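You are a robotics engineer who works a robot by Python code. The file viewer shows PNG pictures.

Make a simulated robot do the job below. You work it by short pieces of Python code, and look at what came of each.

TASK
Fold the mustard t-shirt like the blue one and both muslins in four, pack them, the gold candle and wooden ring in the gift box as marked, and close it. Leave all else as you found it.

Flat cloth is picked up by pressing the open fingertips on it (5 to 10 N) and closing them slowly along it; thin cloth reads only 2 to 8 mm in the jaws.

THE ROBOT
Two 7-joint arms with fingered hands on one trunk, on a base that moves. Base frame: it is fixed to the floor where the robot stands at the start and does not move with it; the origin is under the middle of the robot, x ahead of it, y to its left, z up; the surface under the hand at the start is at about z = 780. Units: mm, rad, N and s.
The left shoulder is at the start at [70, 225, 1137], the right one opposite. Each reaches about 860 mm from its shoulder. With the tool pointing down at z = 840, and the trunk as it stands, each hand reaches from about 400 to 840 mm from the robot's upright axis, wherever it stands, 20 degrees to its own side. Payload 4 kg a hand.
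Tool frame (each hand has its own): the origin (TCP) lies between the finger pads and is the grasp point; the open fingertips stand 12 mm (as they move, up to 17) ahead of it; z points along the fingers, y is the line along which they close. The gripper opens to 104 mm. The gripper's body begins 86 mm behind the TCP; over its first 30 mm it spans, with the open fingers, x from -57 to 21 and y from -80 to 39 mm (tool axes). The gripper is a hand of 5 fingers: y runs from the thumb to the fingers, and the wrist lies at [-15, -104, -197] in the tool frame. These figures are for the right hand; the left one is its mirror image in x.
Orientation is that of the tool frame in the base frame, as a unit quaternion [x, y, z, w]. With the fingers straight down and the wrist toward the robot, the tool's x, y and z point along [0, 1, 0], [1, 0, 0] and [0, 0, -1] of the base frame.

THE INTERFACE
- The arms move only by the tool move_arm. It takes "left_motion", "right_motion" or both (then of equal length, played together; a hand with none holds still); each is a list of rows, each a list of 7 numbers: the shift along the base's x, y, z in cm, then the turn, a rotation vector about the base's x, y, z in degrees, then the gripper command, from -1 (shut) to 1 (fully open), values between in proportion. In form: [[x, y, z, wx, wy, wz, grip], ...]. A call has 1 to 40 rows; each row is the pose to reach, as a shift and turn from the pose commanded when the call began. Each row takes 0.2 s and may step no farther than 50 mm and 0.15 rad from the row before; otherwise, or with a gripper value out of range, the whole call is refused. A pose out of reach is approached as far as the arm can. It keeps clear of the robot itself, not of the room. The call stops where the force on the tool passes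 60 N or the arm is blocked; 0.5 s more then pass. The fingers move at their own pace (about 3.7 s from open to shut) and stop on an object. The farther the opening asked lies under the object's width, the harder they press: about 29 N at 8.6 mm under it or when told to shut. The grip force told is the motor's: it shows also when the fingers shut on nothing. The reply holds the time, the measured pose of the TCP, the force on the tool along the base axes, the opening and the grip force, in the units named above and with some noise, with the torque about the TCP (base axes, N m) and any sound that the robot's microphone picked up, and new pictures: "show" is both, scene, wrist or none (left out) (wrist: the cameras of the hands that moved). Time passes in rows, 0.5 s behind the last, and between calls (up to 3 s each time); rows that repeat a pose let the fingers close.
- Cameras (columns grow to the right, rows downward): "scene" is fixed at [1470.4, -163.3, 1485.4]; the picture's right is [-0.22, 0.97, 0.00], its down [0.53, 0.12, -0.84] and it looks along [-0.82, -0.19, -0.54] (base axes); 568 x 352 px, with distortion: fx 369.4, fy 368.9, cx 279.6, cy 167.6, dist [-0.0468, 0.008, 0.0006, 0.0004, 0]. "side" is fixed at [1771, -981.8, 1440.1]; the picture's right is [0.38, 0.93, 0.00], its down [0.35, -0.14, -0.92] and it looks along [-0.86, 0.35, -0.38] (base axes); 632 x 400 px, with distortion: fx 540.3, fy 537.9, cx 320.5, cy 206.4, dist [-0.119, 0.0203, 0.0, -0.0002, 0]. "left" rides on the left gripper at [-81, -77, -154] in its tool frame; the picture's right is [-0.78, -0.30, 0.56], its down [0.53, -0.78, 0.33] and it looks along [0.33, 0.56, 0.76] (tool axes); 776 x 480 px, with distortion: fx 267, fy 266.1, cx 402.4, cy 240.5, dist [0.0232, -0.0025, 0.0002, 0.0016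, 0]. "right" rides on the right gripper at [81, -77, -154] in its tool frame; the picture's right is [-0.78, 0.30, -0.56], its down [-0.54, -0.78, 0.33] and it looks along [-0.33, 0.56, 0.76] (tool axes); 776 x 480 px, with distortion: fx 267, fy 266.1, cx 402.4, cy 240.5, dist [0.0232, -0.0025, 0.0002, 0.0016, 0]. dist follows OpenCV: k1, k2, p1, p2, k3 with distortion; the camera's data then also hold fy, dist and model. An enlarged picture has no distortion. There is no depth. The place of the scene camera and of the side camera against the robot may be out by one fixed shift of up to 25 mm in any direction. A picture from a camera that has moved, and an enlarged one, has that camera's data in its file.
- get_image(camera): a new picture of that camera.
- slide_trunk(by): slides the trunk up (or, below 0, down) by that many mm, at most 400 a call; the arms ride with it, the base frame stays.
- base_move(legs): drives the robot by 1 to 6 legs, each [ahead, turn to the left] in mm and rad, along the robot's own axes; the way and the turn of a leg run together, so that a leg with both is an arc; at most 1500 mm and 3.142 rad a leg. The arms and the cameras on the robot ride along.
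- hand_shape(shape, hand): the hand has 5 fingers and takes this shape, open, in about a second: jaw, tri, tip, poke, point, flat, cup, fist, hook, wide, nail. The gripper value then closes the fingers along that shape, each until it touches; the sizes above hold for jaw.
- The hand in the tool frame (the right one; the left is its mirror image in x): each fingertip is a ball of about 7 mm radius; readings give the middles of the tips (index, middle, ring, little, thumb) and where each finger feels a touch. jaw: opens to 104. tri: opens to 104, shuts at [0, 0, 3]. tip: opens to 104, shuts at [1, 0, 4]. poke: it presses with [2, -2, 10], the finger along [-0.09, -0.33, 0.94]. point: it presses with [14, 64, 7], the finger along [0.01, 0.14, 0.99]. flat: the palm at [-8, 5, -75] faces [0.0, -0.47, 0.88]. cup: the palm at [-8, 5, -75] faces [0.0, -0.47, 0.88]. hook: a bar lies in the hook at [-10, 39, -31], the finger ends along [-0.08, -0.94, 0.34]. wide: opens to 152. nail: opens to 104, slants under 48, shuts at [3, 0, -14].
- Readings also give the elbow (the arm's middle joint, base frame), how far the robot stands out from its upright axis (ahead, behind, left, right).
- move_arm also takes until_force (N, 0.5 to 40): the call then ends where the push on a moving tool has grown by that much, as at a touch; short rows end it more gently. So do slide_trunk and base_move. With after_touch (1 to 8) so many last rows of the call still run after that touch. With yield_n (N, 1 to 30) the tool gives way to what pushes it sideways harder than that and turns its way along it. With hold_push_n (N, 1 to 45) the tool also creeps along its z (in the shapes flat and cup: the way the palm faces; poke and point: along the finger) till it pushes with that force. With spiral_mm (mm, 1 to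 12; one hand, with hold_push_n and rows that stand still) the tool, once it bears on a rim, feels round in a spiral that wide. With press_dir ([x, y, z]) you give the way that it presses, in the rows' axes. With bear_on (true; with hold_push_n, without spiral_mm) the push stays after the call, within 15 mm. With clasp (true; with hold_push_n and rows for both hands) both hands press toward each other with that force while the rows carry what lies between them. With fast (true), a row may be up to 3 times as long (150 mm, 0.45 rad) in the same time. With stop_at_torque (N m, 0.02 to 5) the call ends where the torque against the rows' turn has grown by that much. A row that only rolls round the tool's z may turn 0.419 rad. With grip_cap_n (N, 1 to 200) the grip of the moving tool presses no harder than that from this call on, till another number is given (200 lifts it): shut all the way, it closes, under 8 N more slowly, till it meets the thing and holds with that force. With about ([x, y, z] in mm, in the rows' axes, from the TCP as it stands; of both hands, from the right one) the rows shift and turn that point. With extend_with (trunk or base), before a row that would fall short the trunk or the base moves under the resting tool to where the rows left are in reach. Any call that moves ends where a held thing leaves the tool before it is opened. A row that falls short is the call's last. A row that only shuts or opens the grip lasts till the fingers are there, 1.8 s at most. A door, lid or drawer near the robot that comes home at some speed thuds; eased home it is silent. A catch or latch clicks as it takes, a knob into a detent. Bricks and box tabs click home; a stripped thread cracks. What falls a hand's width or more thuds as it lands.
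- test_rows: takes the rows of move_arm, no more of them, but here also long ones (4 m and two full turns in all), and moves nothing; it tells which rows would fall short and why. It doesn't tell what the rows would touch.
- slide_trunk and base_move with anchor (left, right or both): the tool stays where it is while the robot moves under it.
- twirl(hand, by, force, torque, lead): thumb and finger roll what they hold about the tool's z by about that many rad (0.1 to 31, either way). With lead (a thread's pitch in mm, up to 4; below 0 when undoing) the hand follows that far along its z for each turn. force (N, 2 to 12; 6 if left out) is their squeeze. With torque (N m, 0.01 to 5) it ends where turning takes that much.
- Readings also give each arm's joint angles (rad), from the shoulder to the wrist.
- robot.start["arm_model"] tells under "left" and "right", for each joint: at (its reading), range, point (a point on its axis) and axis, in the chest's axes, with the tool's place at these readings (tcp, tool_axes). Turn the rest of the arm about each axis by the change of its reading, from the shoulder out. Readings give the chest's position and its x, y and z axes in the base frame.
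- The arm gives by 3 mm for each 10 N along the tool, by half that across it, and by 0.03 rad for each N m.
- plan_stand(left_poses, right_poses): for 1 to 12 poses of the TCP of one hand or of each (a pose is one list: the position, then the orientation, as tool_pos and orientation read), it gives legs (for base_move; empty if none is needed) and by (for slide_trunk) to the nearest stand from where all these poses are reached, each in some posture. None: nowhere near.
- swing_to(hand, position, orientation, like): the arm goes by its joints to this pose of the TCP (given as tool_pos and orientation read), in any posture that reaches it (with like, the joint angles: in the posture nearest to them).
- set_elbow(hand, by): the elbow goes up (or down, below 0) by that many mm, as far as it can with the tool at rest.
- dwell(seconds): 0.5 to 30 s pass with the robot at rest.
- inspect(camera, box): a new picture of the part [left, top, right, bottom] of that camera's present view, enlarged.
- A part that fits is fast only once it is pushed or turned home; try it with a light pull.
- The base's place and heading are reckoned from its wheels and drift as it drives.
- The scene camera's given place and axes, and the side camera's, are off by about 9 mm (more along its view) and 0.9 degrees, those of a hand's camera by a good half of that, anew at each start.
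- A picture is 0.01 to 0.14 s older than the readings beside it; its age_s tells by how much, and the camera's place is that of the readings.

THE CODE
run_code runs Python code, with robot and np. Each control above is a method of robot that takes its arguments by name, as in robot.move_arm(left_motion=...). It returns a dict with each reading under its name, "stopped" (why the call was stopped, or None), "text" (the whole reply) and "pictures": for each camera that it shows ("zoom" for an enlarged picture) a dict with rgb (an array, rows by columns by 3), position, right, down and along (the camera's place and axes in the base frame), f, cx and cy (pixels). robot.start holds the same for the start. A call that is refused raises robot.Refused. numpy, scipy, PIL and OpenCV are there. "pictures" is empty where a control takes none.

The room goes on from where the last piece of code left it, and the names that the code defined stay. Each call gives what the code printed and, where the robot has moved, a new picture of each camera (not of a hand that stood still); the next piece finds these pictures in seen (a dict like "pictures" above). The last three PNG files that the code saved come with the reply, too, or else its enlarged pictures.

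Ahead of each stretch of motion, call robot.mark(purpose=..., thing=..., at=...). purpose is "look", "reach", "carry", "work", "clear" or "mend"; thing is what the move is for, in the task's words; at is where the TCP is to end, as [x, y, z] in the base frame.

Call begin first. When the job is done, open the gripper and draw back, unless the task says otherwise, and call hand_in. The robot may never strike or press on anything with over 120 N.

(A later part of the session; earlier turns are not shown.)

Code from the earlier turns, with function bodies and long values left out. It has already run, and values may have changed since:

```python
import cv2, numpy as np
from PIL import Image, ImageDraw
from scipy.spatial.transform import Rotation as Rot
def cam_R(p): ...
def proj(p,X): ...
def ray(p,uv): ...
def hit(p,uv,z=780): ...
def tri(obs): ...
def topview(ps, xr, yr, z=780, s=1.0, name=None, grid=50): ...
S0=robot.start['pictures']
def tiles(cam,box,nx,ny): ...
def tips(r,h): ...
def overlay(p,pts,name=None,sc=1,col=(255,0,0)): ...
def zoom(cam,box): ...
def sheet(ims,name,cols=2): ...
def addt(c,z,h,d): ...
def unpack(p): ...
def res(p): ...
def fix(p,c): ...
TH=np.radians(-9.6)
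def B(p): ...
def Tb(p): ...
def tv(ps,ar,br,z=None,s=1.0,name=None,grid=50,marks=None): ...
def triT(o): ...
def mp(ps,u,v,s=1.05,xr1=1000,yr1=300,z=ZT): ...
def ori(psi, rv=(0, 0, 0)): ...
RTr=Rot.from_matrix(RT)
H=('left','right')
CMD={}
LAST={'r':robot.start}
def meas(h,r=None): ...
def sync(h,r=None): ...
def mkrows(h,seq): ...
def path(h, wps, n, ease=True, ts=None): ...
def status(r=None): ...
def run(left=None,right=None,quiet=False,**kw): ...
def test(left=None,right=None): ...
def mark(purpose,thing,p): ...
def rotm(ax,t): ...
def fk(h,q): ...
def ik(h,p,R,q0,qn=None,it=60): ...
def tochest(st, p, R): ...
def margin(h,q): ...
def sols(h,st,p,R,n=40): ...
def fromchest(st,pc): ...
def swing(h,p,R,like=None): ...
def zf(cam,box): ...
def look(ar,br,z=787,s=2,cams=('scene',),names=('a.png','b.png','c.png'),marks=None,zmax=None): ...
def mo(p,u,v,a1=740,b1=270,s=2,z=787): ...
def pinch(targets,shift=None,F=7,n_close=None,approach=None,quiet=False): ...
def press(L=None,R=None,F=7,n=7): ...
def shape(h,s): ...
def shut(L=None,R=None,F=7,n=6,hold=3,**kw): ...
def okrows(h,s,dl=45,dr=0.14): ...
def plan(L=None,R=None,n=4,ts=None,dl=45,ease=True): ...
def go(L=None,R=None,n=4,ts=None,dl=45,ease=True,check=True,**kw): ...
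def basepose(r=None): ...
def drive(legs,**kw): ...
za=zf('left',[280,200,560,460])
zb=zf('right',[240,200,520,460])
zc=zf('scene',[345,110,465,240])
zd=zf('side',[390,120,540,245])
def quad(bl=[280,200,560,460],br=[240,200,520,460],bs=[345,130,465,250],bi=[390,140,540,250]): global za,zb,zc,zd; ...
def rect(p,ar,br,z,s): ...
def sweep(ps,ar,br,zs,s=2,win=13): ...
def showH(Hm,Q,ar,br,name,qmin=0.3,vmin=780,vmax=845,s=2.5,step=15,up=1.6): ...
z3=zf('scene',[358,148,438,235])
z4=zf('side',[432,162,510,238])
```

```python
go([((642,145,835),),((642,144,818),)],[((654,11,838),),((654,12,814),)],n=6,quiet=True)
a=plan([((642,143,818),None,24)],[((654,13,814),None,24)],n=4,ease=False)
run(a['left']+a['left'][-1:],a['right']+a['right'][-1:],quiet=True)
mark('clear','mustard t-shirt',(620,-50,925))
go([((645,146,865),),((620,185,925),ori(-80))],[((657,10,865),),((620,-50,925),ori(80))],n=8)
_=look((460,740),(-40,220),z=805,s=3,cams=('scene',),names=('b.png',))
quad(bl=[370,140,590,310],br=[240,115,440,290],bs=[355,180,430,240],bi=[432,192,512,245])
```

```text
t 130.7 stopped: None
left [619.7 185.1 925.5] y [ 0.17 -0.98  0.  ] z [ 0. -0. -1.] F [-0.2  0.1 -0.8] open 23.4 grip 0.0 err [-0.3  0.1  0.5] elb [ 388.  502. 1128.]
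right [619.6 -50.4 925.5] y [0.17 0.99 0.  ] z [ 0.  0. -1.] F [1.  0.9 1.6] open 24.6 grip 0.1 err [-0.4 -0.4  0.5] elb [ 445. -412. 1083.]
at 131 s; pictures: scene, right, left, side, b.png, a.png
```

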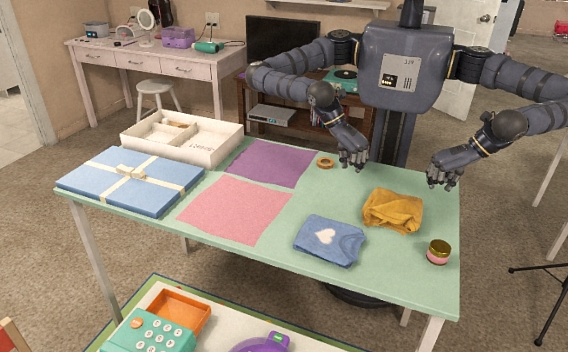

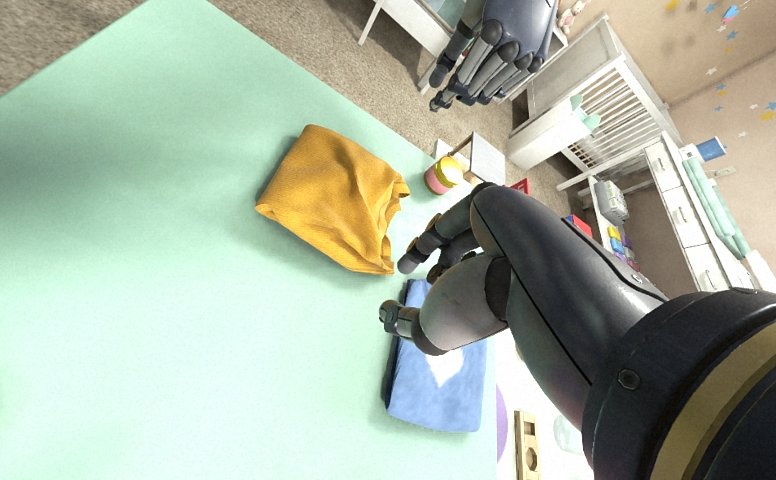

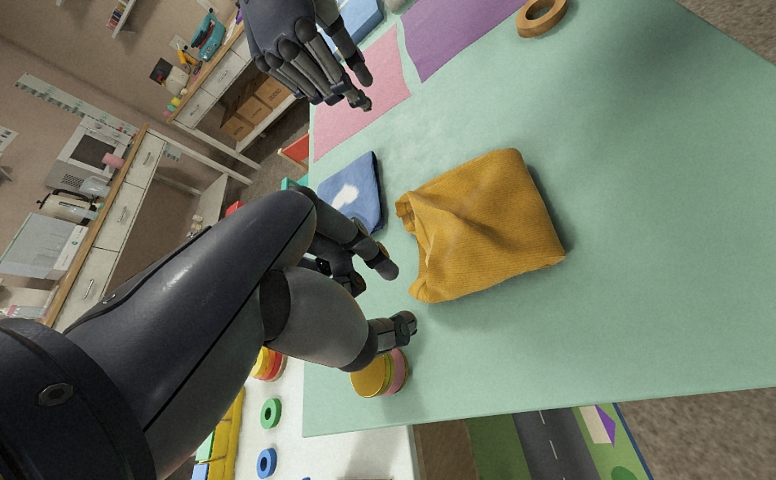

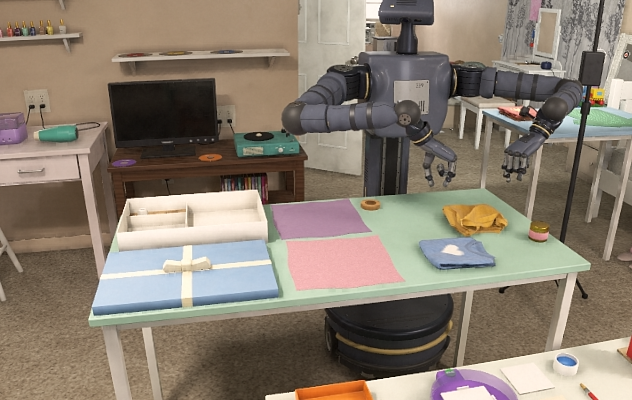

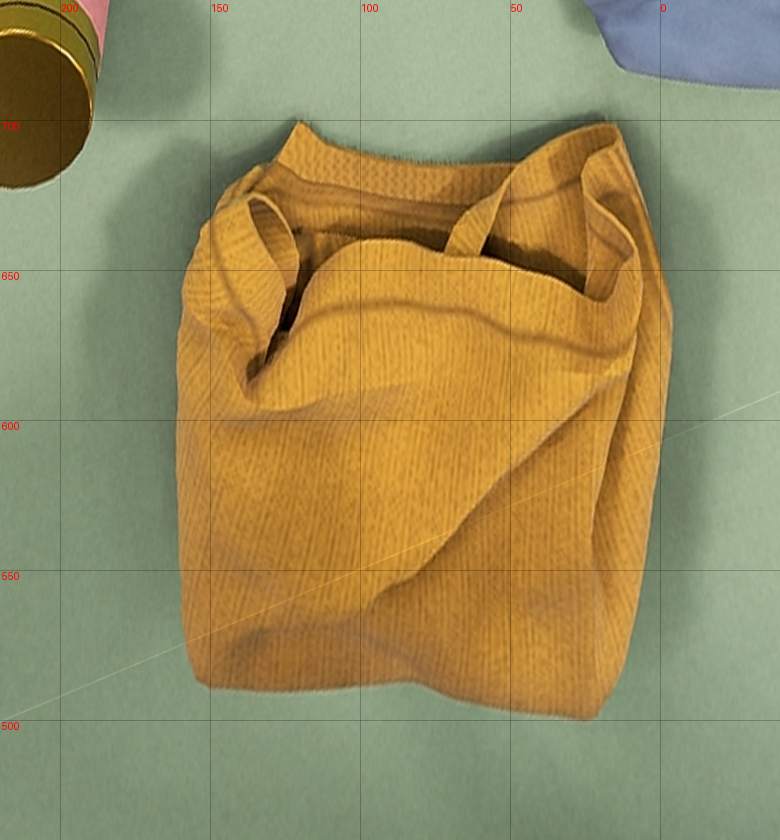

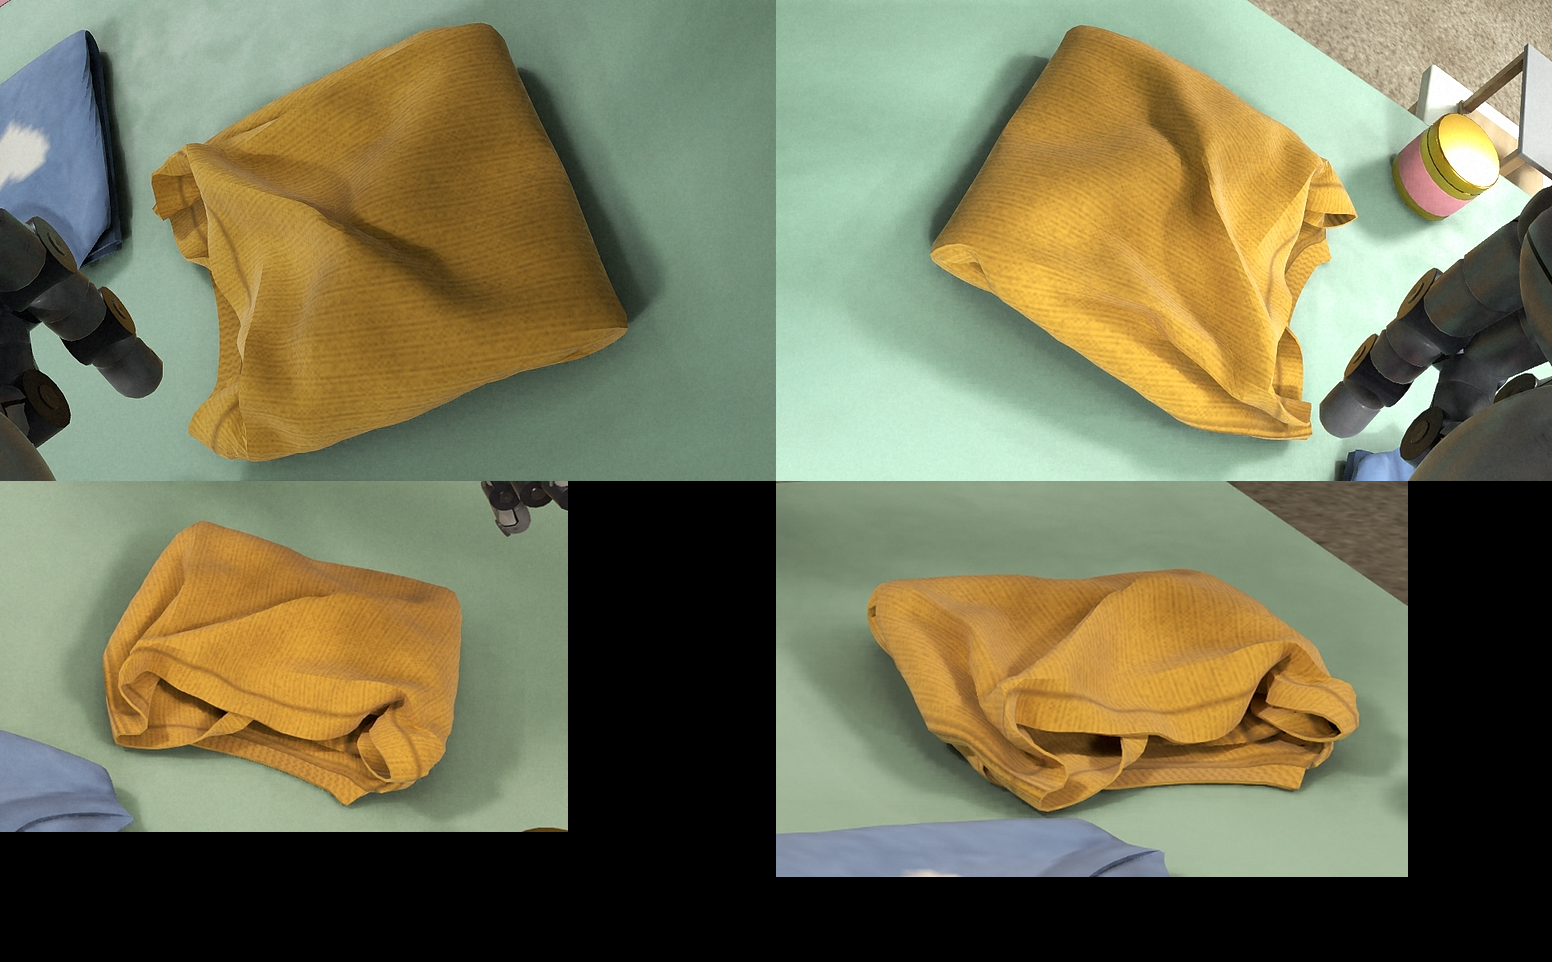

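```python
# keep hand-camera views for calibration
VIEWS=[]
ODO=[np.eye(3),np.zeros(3)]   # true = R told + t (base frame)
def o2t(p): return np.array(p,float)@ODO[0].T+ODO[1]
def t2o(p): return (np.array(p,float)-ODO[1])@ODO[0]
def meas(h,r=None):
    r=r or LAST['r']
    return Tb(o2t(r[h+'_tool_pos'])),RTr.inv()*Rot.from_matrix(ODO[0])*Rot.from_quat(r[h+'_orientation'])
def mkrows(h,seq):
    p0,R0,_=CMD[h];rows=[]
    for p,R,o in seq:
        w=B(np.degrees((R*R0.inv()).as_rotvec()))@ODO[0]
        rows.append([*map(float,B(np.array(p)-p0)@ODO[0]/10),*map(float,w),float(np.clip(o/52-1,-1,1))])
    return rows
def mark(purpose,thing,p): robot.mark(purpose=purpose,thing=thing,at=[float(v) for v in np.round(t2o(B(p)))])
def basepose(r=None):
    r=r or LAST['r'];x,y,t=r['robot x, y, heading'];p=Tb(o2t([x,y,0]));return np.array([p[0],p[1],np.degrees(t-TH+np.arctan2(ODO[0][1,0],ODO[0][0,0])),r['chest position'][2]])
_fix0=fix
def fix(p,c):
    q=_fix0(p,c)
    if c in H:
        q['position']=o2t(q['position'])
        for k in('right','down','along'): q[k]=ODO[0]@q[k]
    return q
# choose the stand: joint margins for the muslin poses
def chk(h,st,poses,q0):
    q=np.array(q0);out=[]
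    for p,R in poses:
        pc,Rc=tochest(st,p,R);q,e,Ps=ik(h,pc,Rc,q,qn=np.array([1.0,0.6,-1.1,1.6,1.4,-1.1,0.3]))
        out.append((round(e),round(margin(h,q).min(),2),int(margin(h,q).argmin())+1))
    return out
qL=LAST['r']['left_joint angles'];qR=LAST['r']['right_joint angles']
for st in((130,-300,0,1137),(130,-300,0,1237),(110,-300,0,1237),(110,-330,0,1237)):
    print(st)
    print(' L',chk('left',st,[((457,-247,794),ori(-10)),((440,-247,935),ori(-10)),((560,-247,805),ori(-10,(0,35,0))),((740,-247,794),ori(-10)),((755,-247,935),ori(-10)),((625,-247,805),ori(-10,(0,-30,0))),((640,-360,794),ori(-90)),((640,-400,935),ori(-90)),((640,-270,805),ori(-90,(-30,0,0))),((445,-360,794),ori(-90)),((445,-400,935),ori(-90)),((445,-270,805),ori(-90,(-30,0,0)))],qL))
    print(' R',chk('right',st,[((457,-467,794),ori(10)),((440,-467,935),ori(10)),((560,-467,805),ori(10,(0,35,0))),((730,-467,794),ori(10)),((745,-467,935),ori(10)),((615,-467,805),ori(10,(0,-30,0))),((740,-360,794),ori(90)),((740,-400,935),ori(90)),((740,-270,805),ori(90,(-30,0,0))),((545,-360,794),ori(90)),((545,-400,935),ori(90)),((545,-270,805),ori(90,(-30,0,0)))],qR))
```

```text
(130, -300, 0, 1137)
 L [(0, np.float64(0.06), 4), (75, np.float64(0.0), 4), (0, np.float64(0.44), 6), (0, np.float64(0.77), 6), (0, np.float64(0.58), 6), (0, np.float64(0.39), 4), (0, np.float64(0.69), 2), (0, np.float64(0.59), 2), (0, np.float64(0.9), 6), (0, np.float64(0.4), 4), (0, np.float64(0.37), 4), (0, np.float64(0.35), 4)]
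 R [(51, np.float64(0.0), 4), (217, np.float64(0.0), 4), (0, np.float64(0.49), 6), (0, np.float64(0.82), 4), (0, np.float64(0.65), 6), (0, np.float64(0.27), 4), (0, np.float64(0.74), 2), (0, np.float64(0.53), 6), (0, np.float64(0.24), 2), (0, np.float64(0.57), 4), (0, np.float64(0.44), 4), (0, np.float64(0.53), 6)]
(130, -300, 0, 1237)
 L [(0, np.float64(0.3), 4), (28, np.float64(0.0), 4), (0, np.float64(0.6), 6), (0, np.float64(0.75), 2), (0, np.float64(0.73), 6), (0, np.float64(0.66), 4), (0, np.float64(0.63), 2), (0, np.float64(0.6), 2), (0, np.float64(0.79), 2), (0, np.float64(0.6), 4), (0, np.float64(0.43), 4), (0, np.float64(0.62), 4)]
 R [(0, np.float64(0.19), 4), (153, np.float64(0.0), 4), (0, np.float64(0.67), 6), (0, np.float64(1.01), 4), (0, np.float64(0.82), 6), (0, np.float64(0.54), 4), (0, np.float64(0.62), 2), (0, np.float64(0.66), 6), (10, np.float64(0.0), 2), (1720, np.float64(0.0), 1), (1760, np.float64(0.0), 1), (1586, np.float64(0.0), 1)]
(110, -300, 0, 1237)
 L [(0, np.float64(0.34), 4), (0, np.float64(0.0), 4), (0, np.float64(0.61), 6), (0, np.float64(0.72), 2), (0, np.float64(0.77), 6), (0, np.float64(0.71), 4), (0, np.float64(0.59), 2), (0, np.float64(0.56), 2), (0, np.float64(0.75), 2), (0, np.float64(0.65), 4), (0, np.float64(0.48), 4), (0, np.float64(0.68), 4)]
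 R [(0, np.float64(0.23), 4), (108, np.float64(0.0), 4), (0, np.float64(0.68), 6), (0, np.float64(0.98), 2), (0, np.float64(0.85), 6), (0, np.float64(0.58), 2), (0, np.float64(0.49), 4), (0, np.float64(0.64), 6), (30, np.float64(0.0), 4), (1729, np.float64(0.0), 1), (1755, np.float64(0.0), 1), (1574, np.float64(0.0), 1)]
(110, -330, 0, 1237)
 L [(0, np.float64(0.3), 4), (36, np.float64(0.0), 4), (0, np.float64(0.63), 6), (0, np.float64(0.79), 2), (0, np.float64(0.79), 6), (0, np.float64(0.67), 4), (0, np.float64(0.66), 2), (0, np.float64(0.64), 2), (0, np.float64(0.79), 2), (0, np.float64(0.6), 4), (0, np.float64(0.42), 4), (0, np.float64(0.68), 4)]
 R [(0, np.float64(0.25), 4), (89, np.float64(0.0), 4), (0, np.float64(0.66), 6), (0, np.float64(0.92), 2), (0, np.float64(0.81), 6), (0, np.float64(0.6), 4), (0, np.float64(0.43), 4), (0, np.float64(0.67), 6), (58, np.float64(0.0), 2), (1736, np.float64(0.0), 1), (1729, np.float64(0.0), 2), (1629, np.float64(0.0), 1)]
at 131 s; pictures: none, as the robot has not moved
```

```python
def legs_to(a,b,hd,back=False):
    bp=basepose();d=np.array([a-bp[0],b-bp[1]]);L=np.linalg.norm(d);th=np.degrees(np.arctan2(d[1],d[0]))
    if back: th+=180;L=-L
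    w=lambda x:np.radians((x+180)%360-180)
    return [[0,w(th-bp[2])],[L,0],[0,w(hd-th)]]
mark('reach','muslins',(457,-467,830))
lg=legs_to(105,-300,0);print(lg)
drive(lg)
def marks_overlay(name='a.png'):
    r=LAST['r'];ims=[];global ZZ
    ZZ={}
    for c in('scene','side'):
        for h in H:
            T=o2t(tips(r,h));uv=proj(fix(S0[c],c),T).mean(0)
            z=zf(c,[uv[0]-45,uv[1]-30,uv[0]+45,uv[1]+30]);ZZ[c,h]=z;ims.append(overlay(z,T))
    sheet(ims,name)
marks_overlay()
LM=dict(uFL=(587.2,-230.4),uFR=(587.9,-488.4),uNL=(326.0,-227.7),uNR=(327.4,-485.2),pFL=(872.0,-237.0),pFR=(859.5,-496.4),pNL=(611.1,-220.9),pNR=(599.0,-479.1))
for h,nm in(('left','b.png'),('right','c.png')):
    p=fix(robot.get_image(camera=h)['pictures'][h],h)
    tv(p,(300,900),(-560,-100),z=783,s=1.6,name=nm,marks=list(LM.values()))
```

```text
[[0, np.float64(-1.5852337789024882)], [np.float64(305.42021283521933), 0], [0, np.float64(1.6116821707110327)]]
t 137.0 stopped: stopped in leg 1: the robot was blocked (the scanner: something stands in the base's way); the commanded pose is now the measured one
left [ 622.3 -158.7  924.5] y [-0.47 -0.88  0.  ] z [-0. -0. -1.] F [ 0.1 -0.1 -0.6] open 23.4 grip 0.0 err [0. 0. 0.] elb [ 633.  234. 1128.]
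right [ 478.4 -344.2  925.1] y [0.74 0.67 0.  ] z [ 0.  0. -1.] F [-0.4  1.9  0.6] open 24.6 grip 0.0 err [0. 0. 0.] elb [ 119. -523. 1083.]
base [ 124.1    9.4  -39.5 1136.6]
at 137 s; pictures: scene, right, left, side, a.png, b.png, c.png
```

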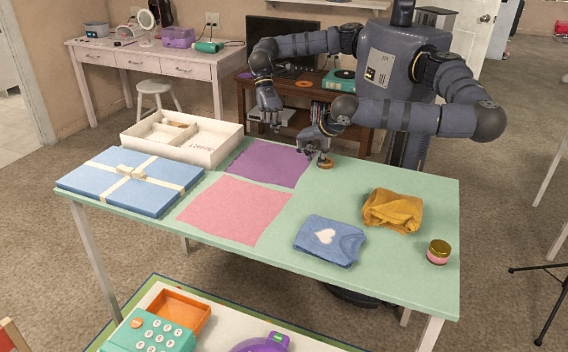

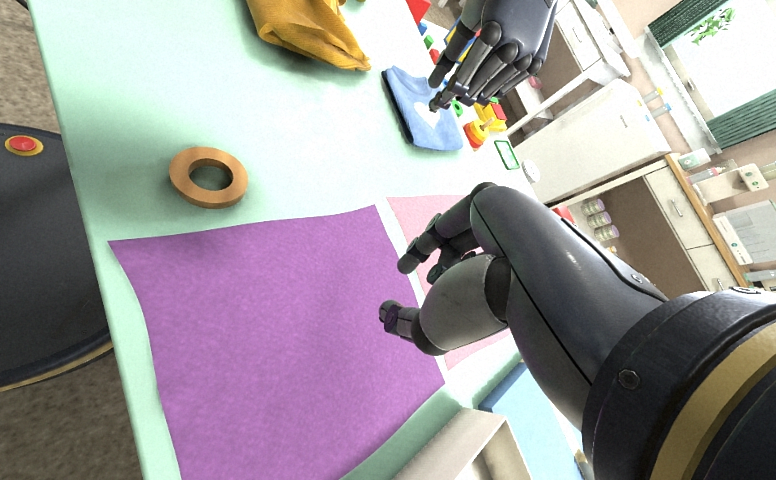

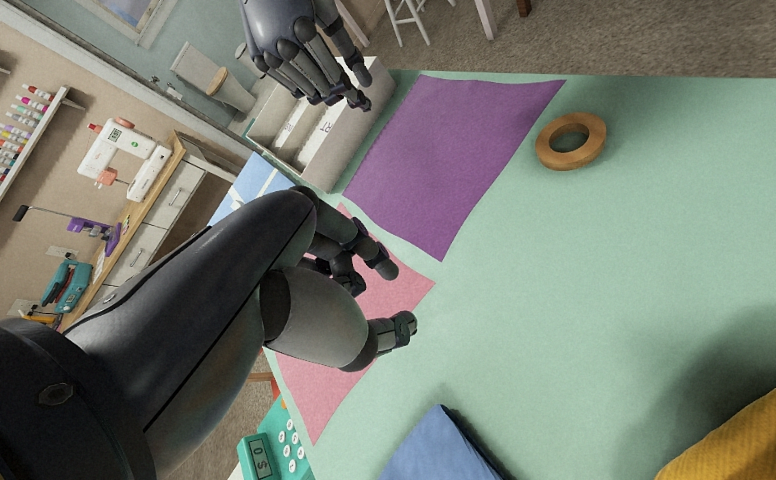

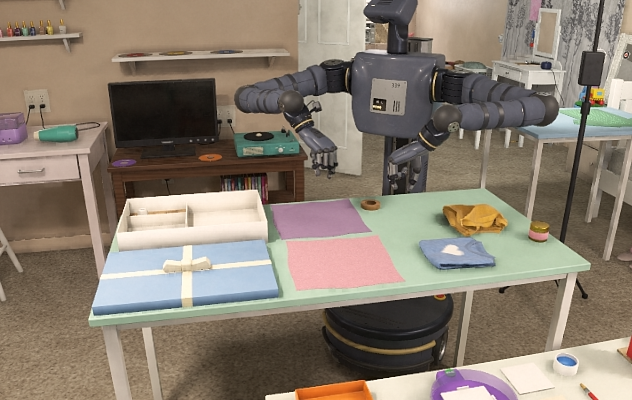

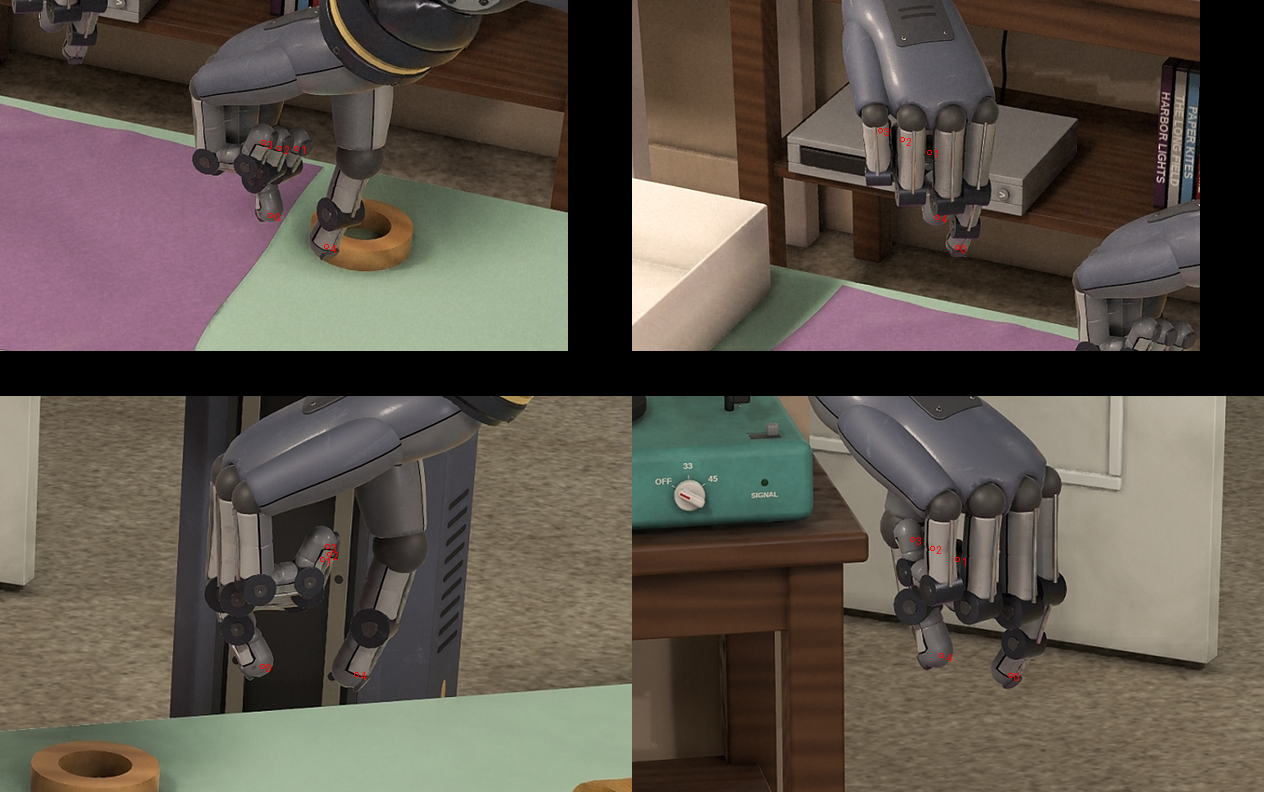

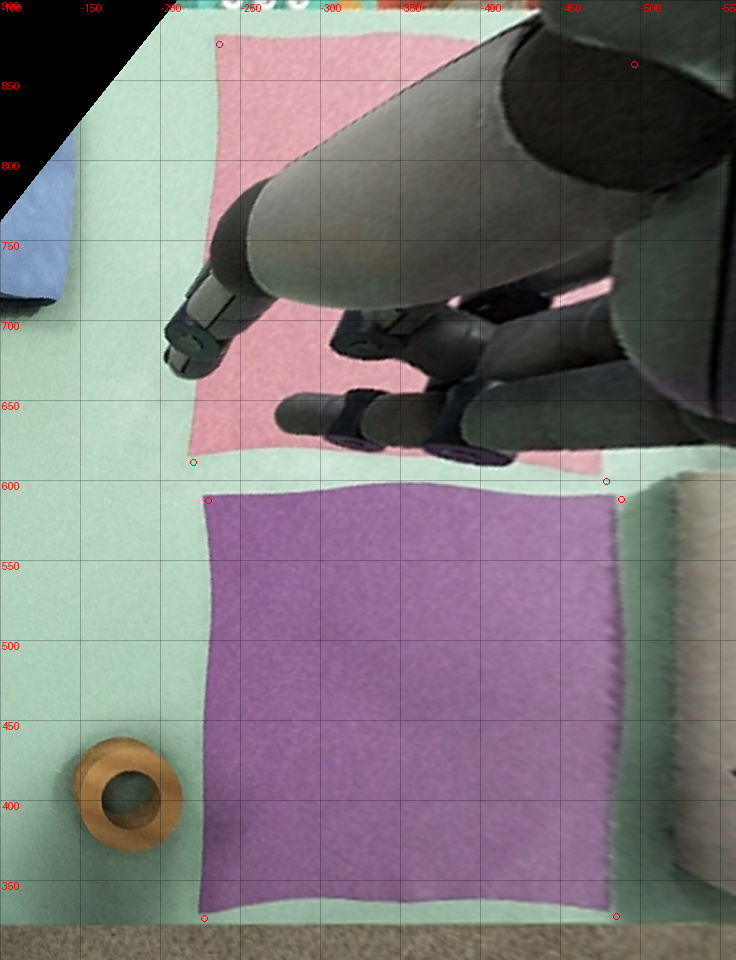

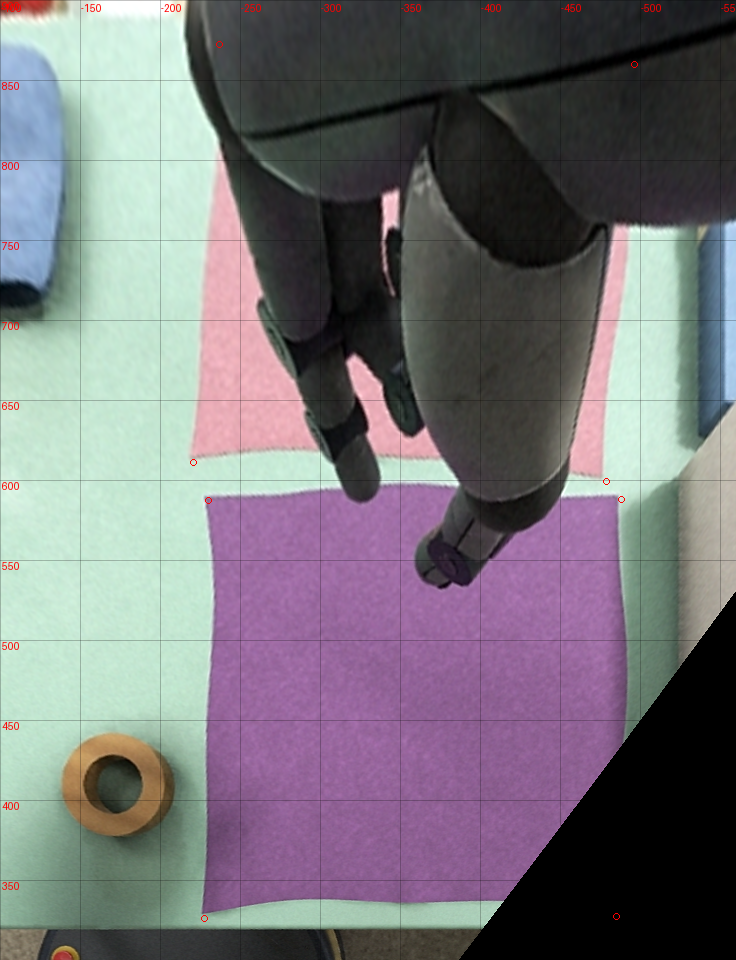

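```python
VIEWS.append({h:fix(seen[h],h) for h in H})
bp=basepose();t=np.radians(bp[2]);q=bp[:2]-110*np.array([np.cos(t),np.sin(t)])
d=np.array([105,-300])-q;th=np.arctan2(d[1],d[0])
lg=[[-110,0],[0,th-t],[np.linalg.norm(d),0],[0,-th]];print(lg)
mark('reach','muslins',(605,-355,925))
drive(lg)
marks_overlay()
for h,nm in(('left','b.png'),('right','c.png')):
    p=fix(robot.get_image(camera=h)['pictures'][h],h)
    tv(p,(300,900),(-560,-100),z=783,s=1.6,name=nm,marks=list(LM.values()))
```

```text
[[-110, 0], [0, np.float64(-0.7095973678055627)], [np.float64(385.05992681169704), 0], [0, np.float64(1.399045759614107)]]
t 145.6 stopped: None
left [ 596.9 -120.8  924.2] y [ 0.19 -0.98  0.  ] z [ 0. -0. -1.] F [0.  0.  0.4] open 23.4 grip 0.1 err [0. 0. 0.] elb [ 359.  192. 1127.]
right [ 602.2 -355.9  924.9] y [0.16 0.99 0.  ] z [ 0.  0. -1.] F [2.4 0.2 1.1] open 24.6 grip 0.1 err [0. 0. 0.] elb [ 434. -720. 1082.]
base [ 1.0300e+02 -3.0810e+02 -5.0000e-01  1.1366e+03]
at 146 s; pictures: scene, right, left, side, a.png, b.png, c.png
```

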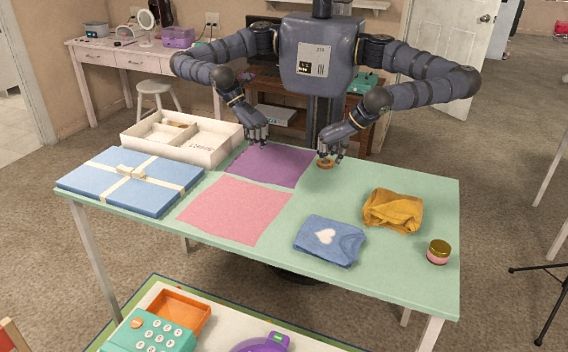

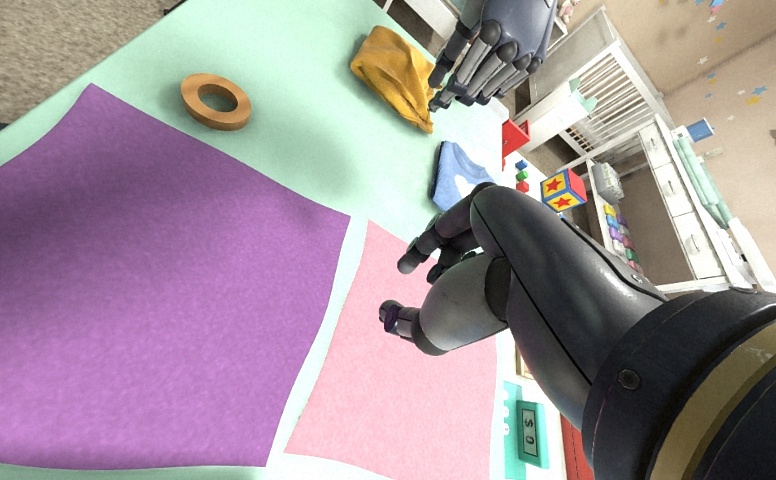

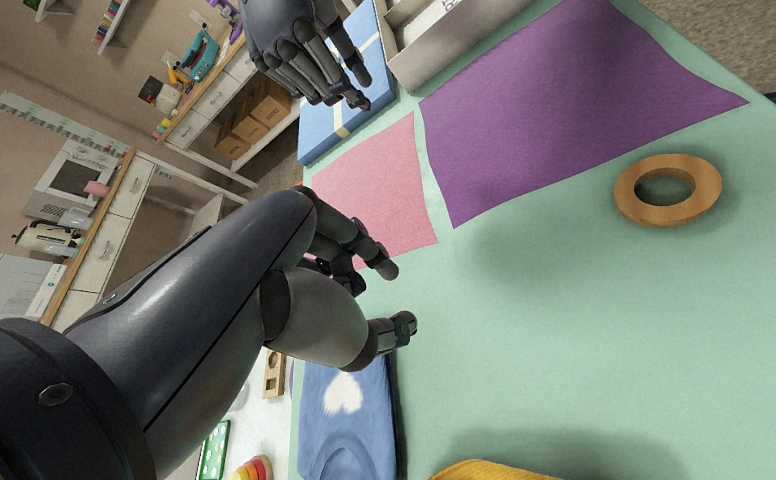

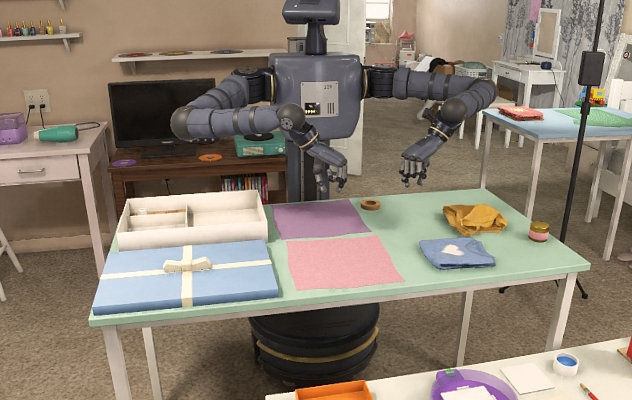

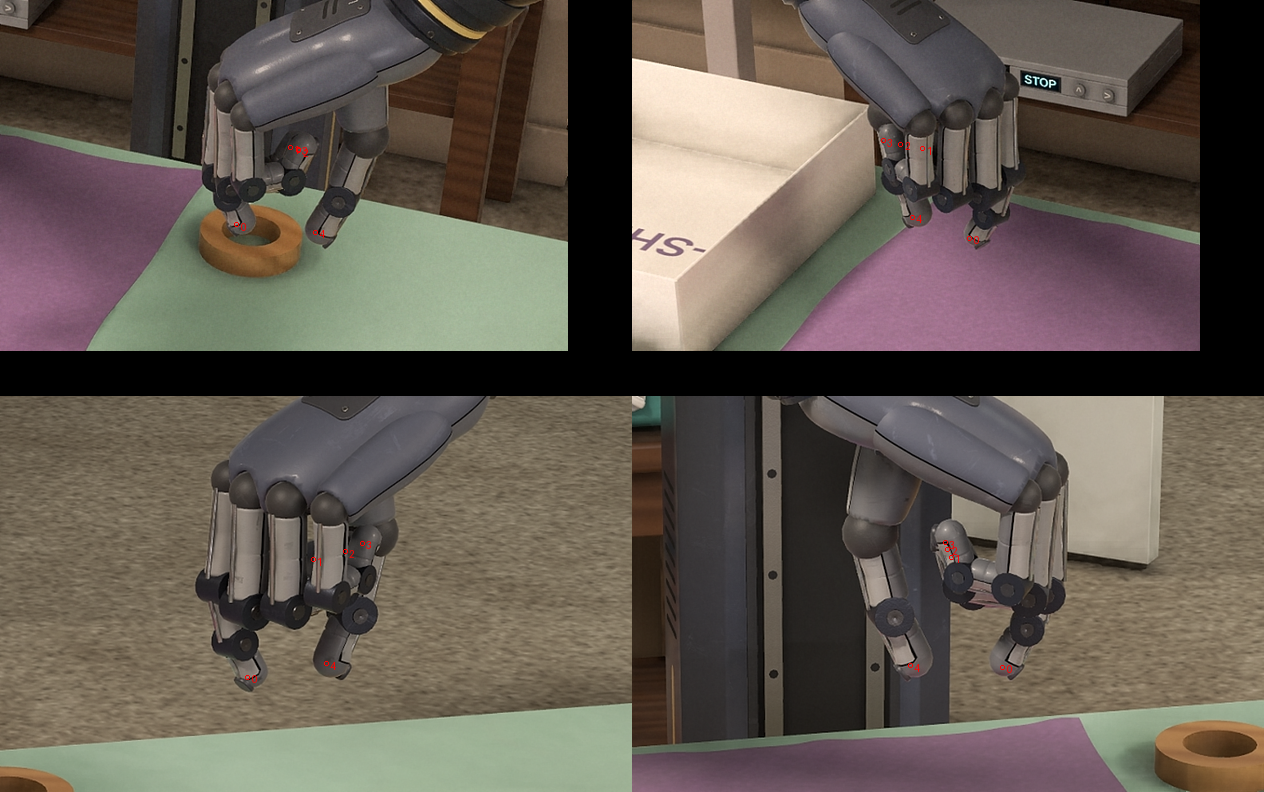

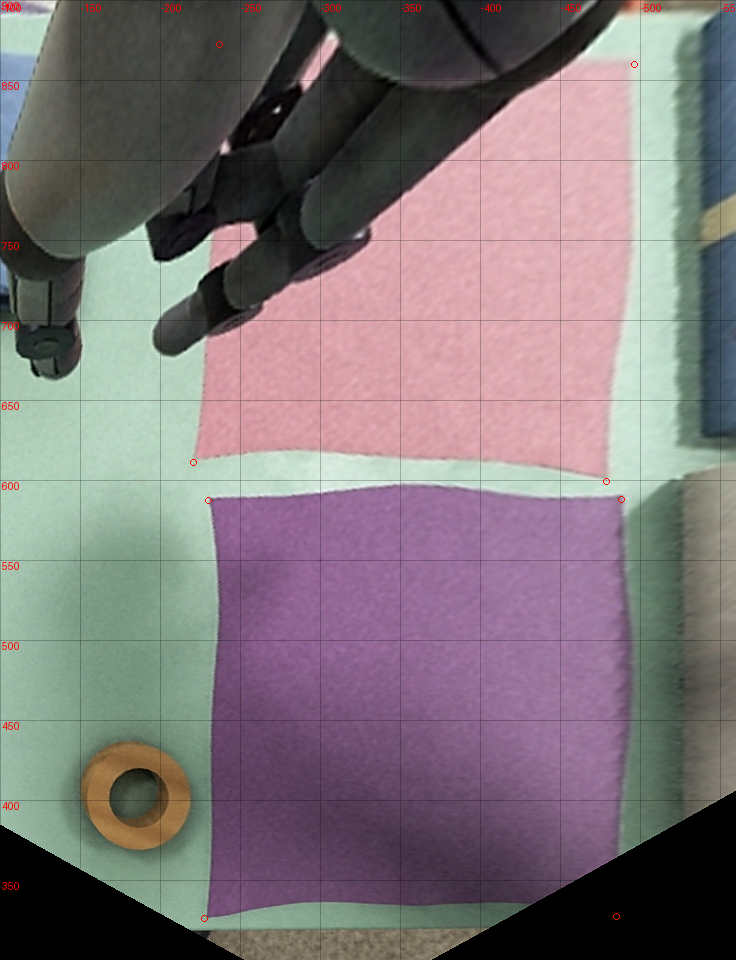

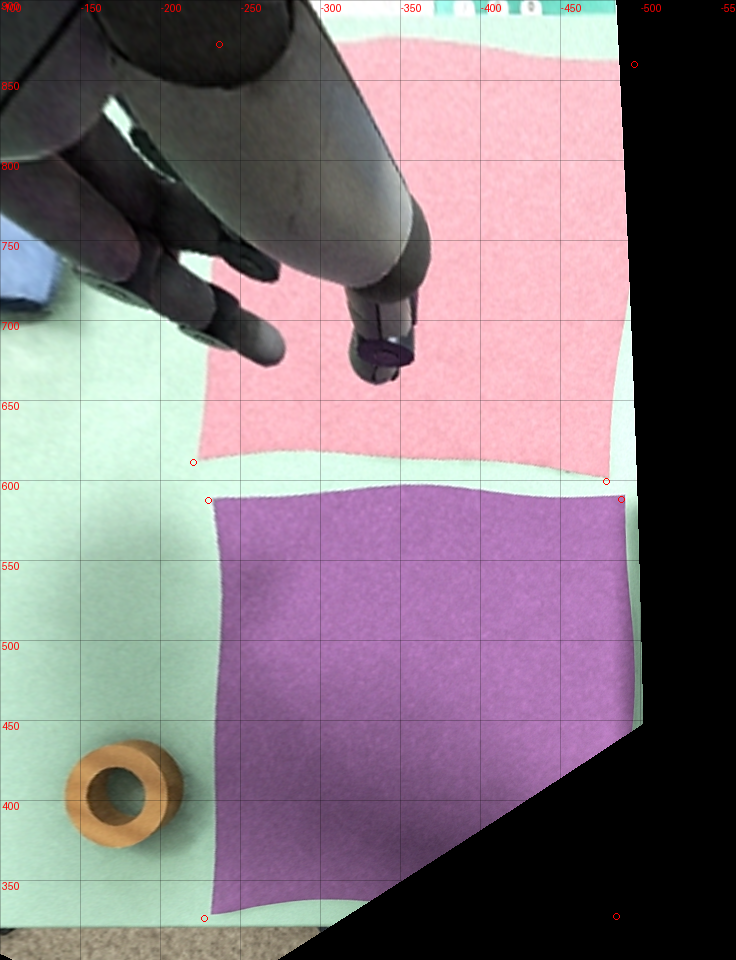

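```python
def trunk(by,**kw):
    r=robot.slide_trunk(by=float(by),**kw);LAST['r']=r
    for h in H:
        if kw.get('anchor') not in(h,'both'): sync(h)
    return r
mark('reach','purple muslin',(461,-474,794))
trunk(60)
oL=ori(-5,(0,-2.2,0));oR=ori(5,(0,-2.2,0))
go([((520,-205,900),ori(-35),28),((463,-249,830),oL,28),((461,-251,802),oL,28)],[((520,-440,915),ori(35),28),((463,-470,835),oR,28),((461,-474,802),oR,28)],n=12,quiet=True,ts=[2,3.3,4])
press(True,True,F=7,n=7);status()
print(LAST['r']['left_fingertips'],LAST['r']['right_fingertips'])
quad(bl=[310,200,490,380],br=[300,200,480,380],bs=[215,100,345,200],bi=[255,150,395,245])
```

```text
t 152.3 stopped: None
left [ 460.7 -251.3  792.9] y [ 1.   -0.08  0.04] z [ 0.04 -0.   -1.  ] F [-1.   0.7  5.4] open 29.4 grip 0.1 err [-0.3 -0.3  0. ] elb [ 404.   76. 1021.]
right [ 460.7 -473.3  793.3] y [1.   0.09 0.04] z [ 0.04 -0.   -1.  ] F [ 0.7 -0.6  2.2] open 28.6 grip 0.1 err [-0.3  0.7  0. ] elb [ 293. -796. 1044.]
[[-0.5, 21.3, 4.0], [8.8, -3.4, -47.9], [24.9, -7.8, -55.8], [36.1, -7.8, -62.7], [-0.1, -22.2, 3.8]] [[-0.2, 19.8, 4.2], [-9.5, -3.8, -46.3], [-24.8, -6.5, -54.8], [-37.0, -8.3, -61.6], [0.1, -20.6, 2.2]]
at 152 s; pictures: scene, right, left, side, a.png
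```

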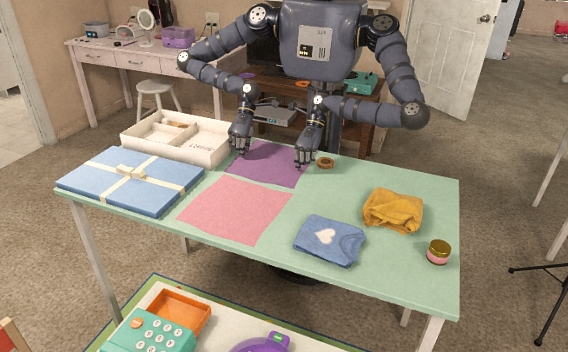

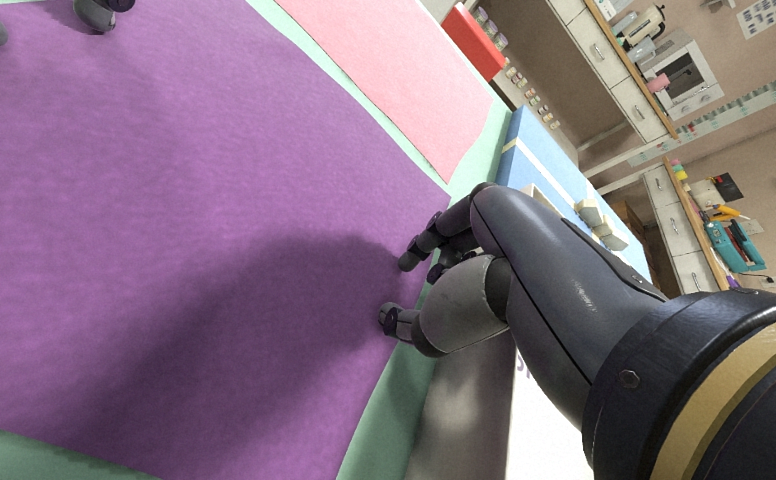

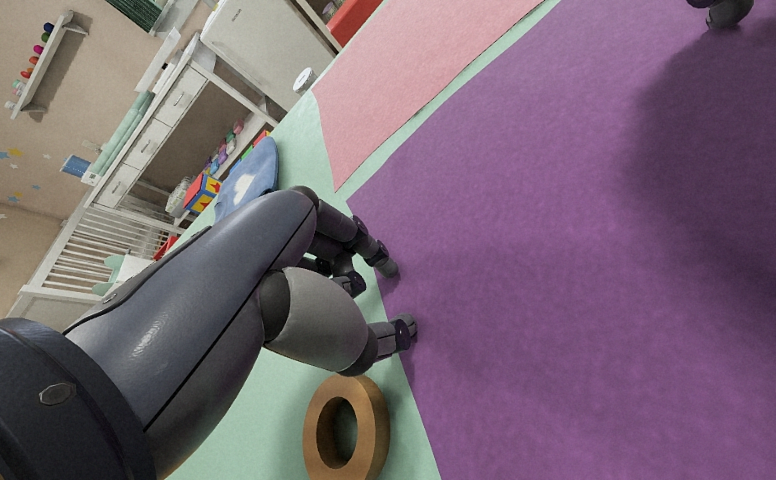

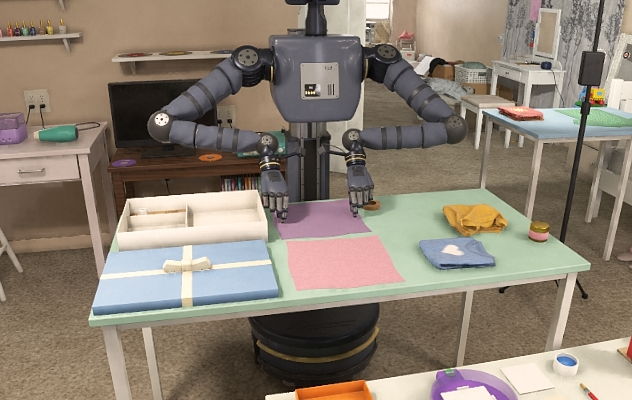

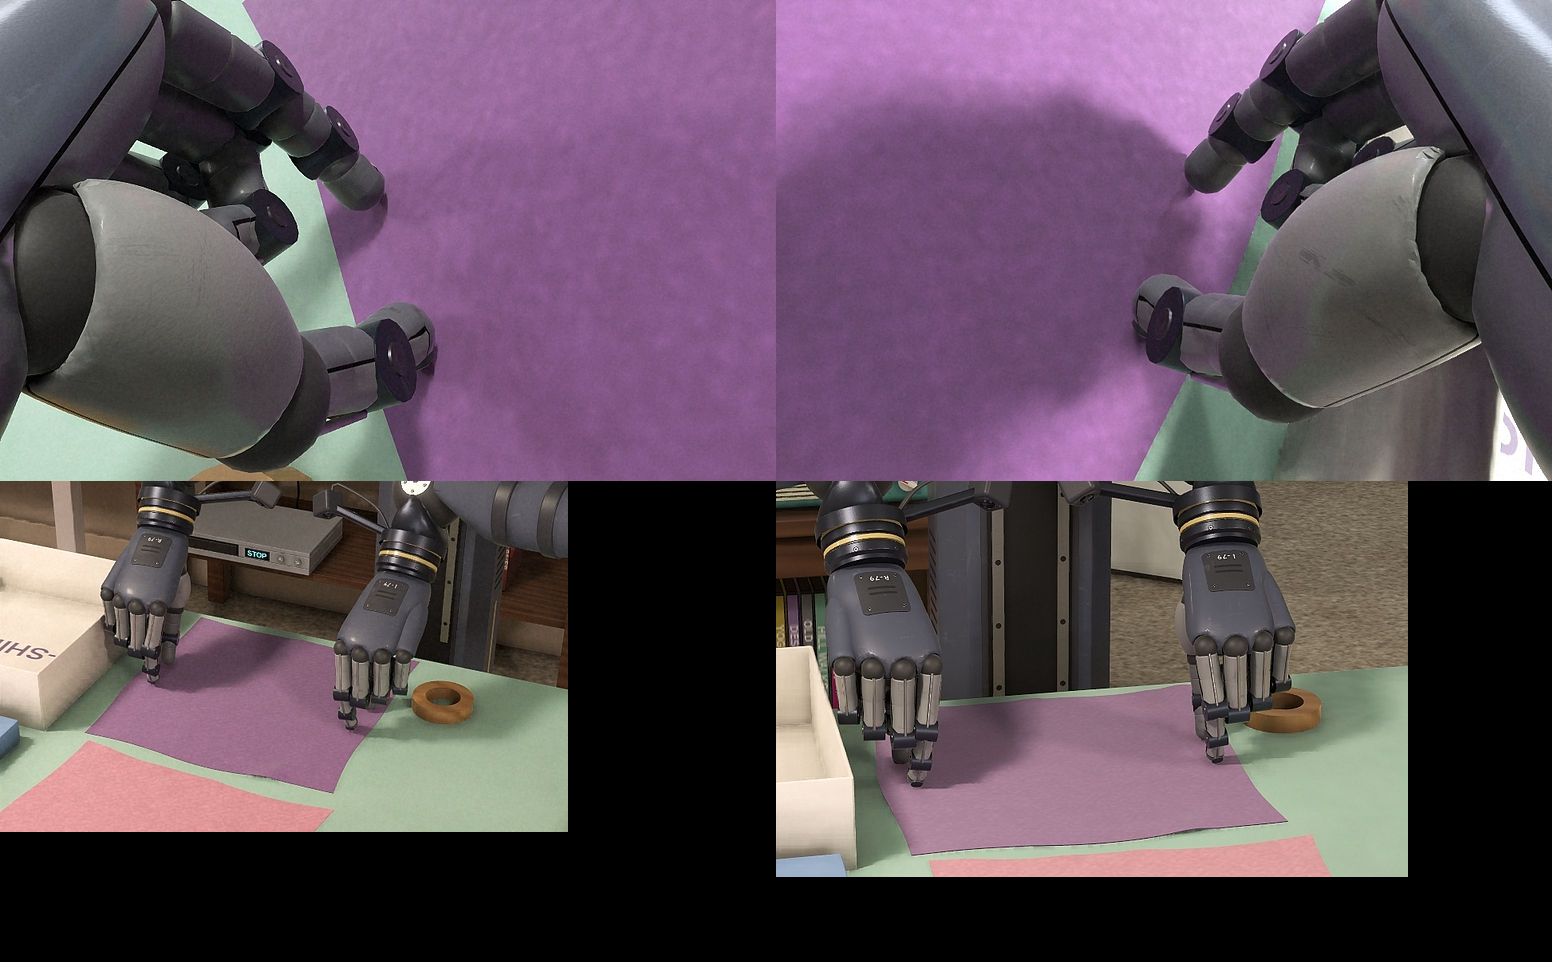

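```python
mark('work','purple muslin',(461,-475,860))
def shut(L=None,R=None,F=7,n=6,hold=3,dz={},**kw):
    a={}
    for h,d in(('left',L),('right',R)):
        if d is not None:
            s=path(h,[(CMD[h][0]+np.array(d,float),None,0)],n,ease=False)
            s=[(p+[0,0,dz.get(h,0)],R_,o) for p,R_,o in s];a[h]=s+[s[-1]]*hold
    r=run(**a,hold_push_n=F,quiet=True,**kw)
    for h in a:
        p,_=meas(h);CMD[h][0][2]=p[2]-0.4*max(Tb(r[h+'_force'])[2],0)
    status(r);return r
shut(L=(0,0,0),R=(0,0,0),n=7,F=7,dz={'right':-1.2,'left':-0.4},grip_cap_n=12)
print(LAST['r']['left_fingertips'],LAST['r']['right_fingertips'])
quad(bl=[310,200,490,380],br=[300,200,480,380],bs=[215,100,345,200],bi=[255,150,395,245])
```

```text
t 154.3 stopped: stopped in row 5 (right hand): the held thing left the tool; the commanded pose is now the measured one
left [ 460.3 -251.2  790.6] y [ 1.   -0.08  0.04] z [ 0.04 -0.   -1.  ] F [ 0.1 -0.2 -1.3] open 9.6 grip 11.9 err [0. 0. 0.] elb [ 403.   77. 1019.]
right [ 460.2 -472.5  790.8] y [1.   0.09 0.04] z [ 0.04 -0.   -1.  ] F [-0.6 -0.7  3.9] open 8.2 grip 11.9 err [0.  0.  1.6] elb [ 292. -796. 1042.]
[[-1.6, 5.4, 2.4], [7.5, -2.7, -55.2], [25.1, -8.1, -61.8], [36.3, -7.6, -66.7], [0.3, -5.3, -0.7]] [[2.4, 4.7, 2.1], [-8.6, -2.9, -55.1], [-24.7, -7.4, -62.7], [-35.8, -6.6, -67.9], [0.0, -5.4, 1.3]]
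at 154 s; pictures: scene, right, left, side, a.png
```

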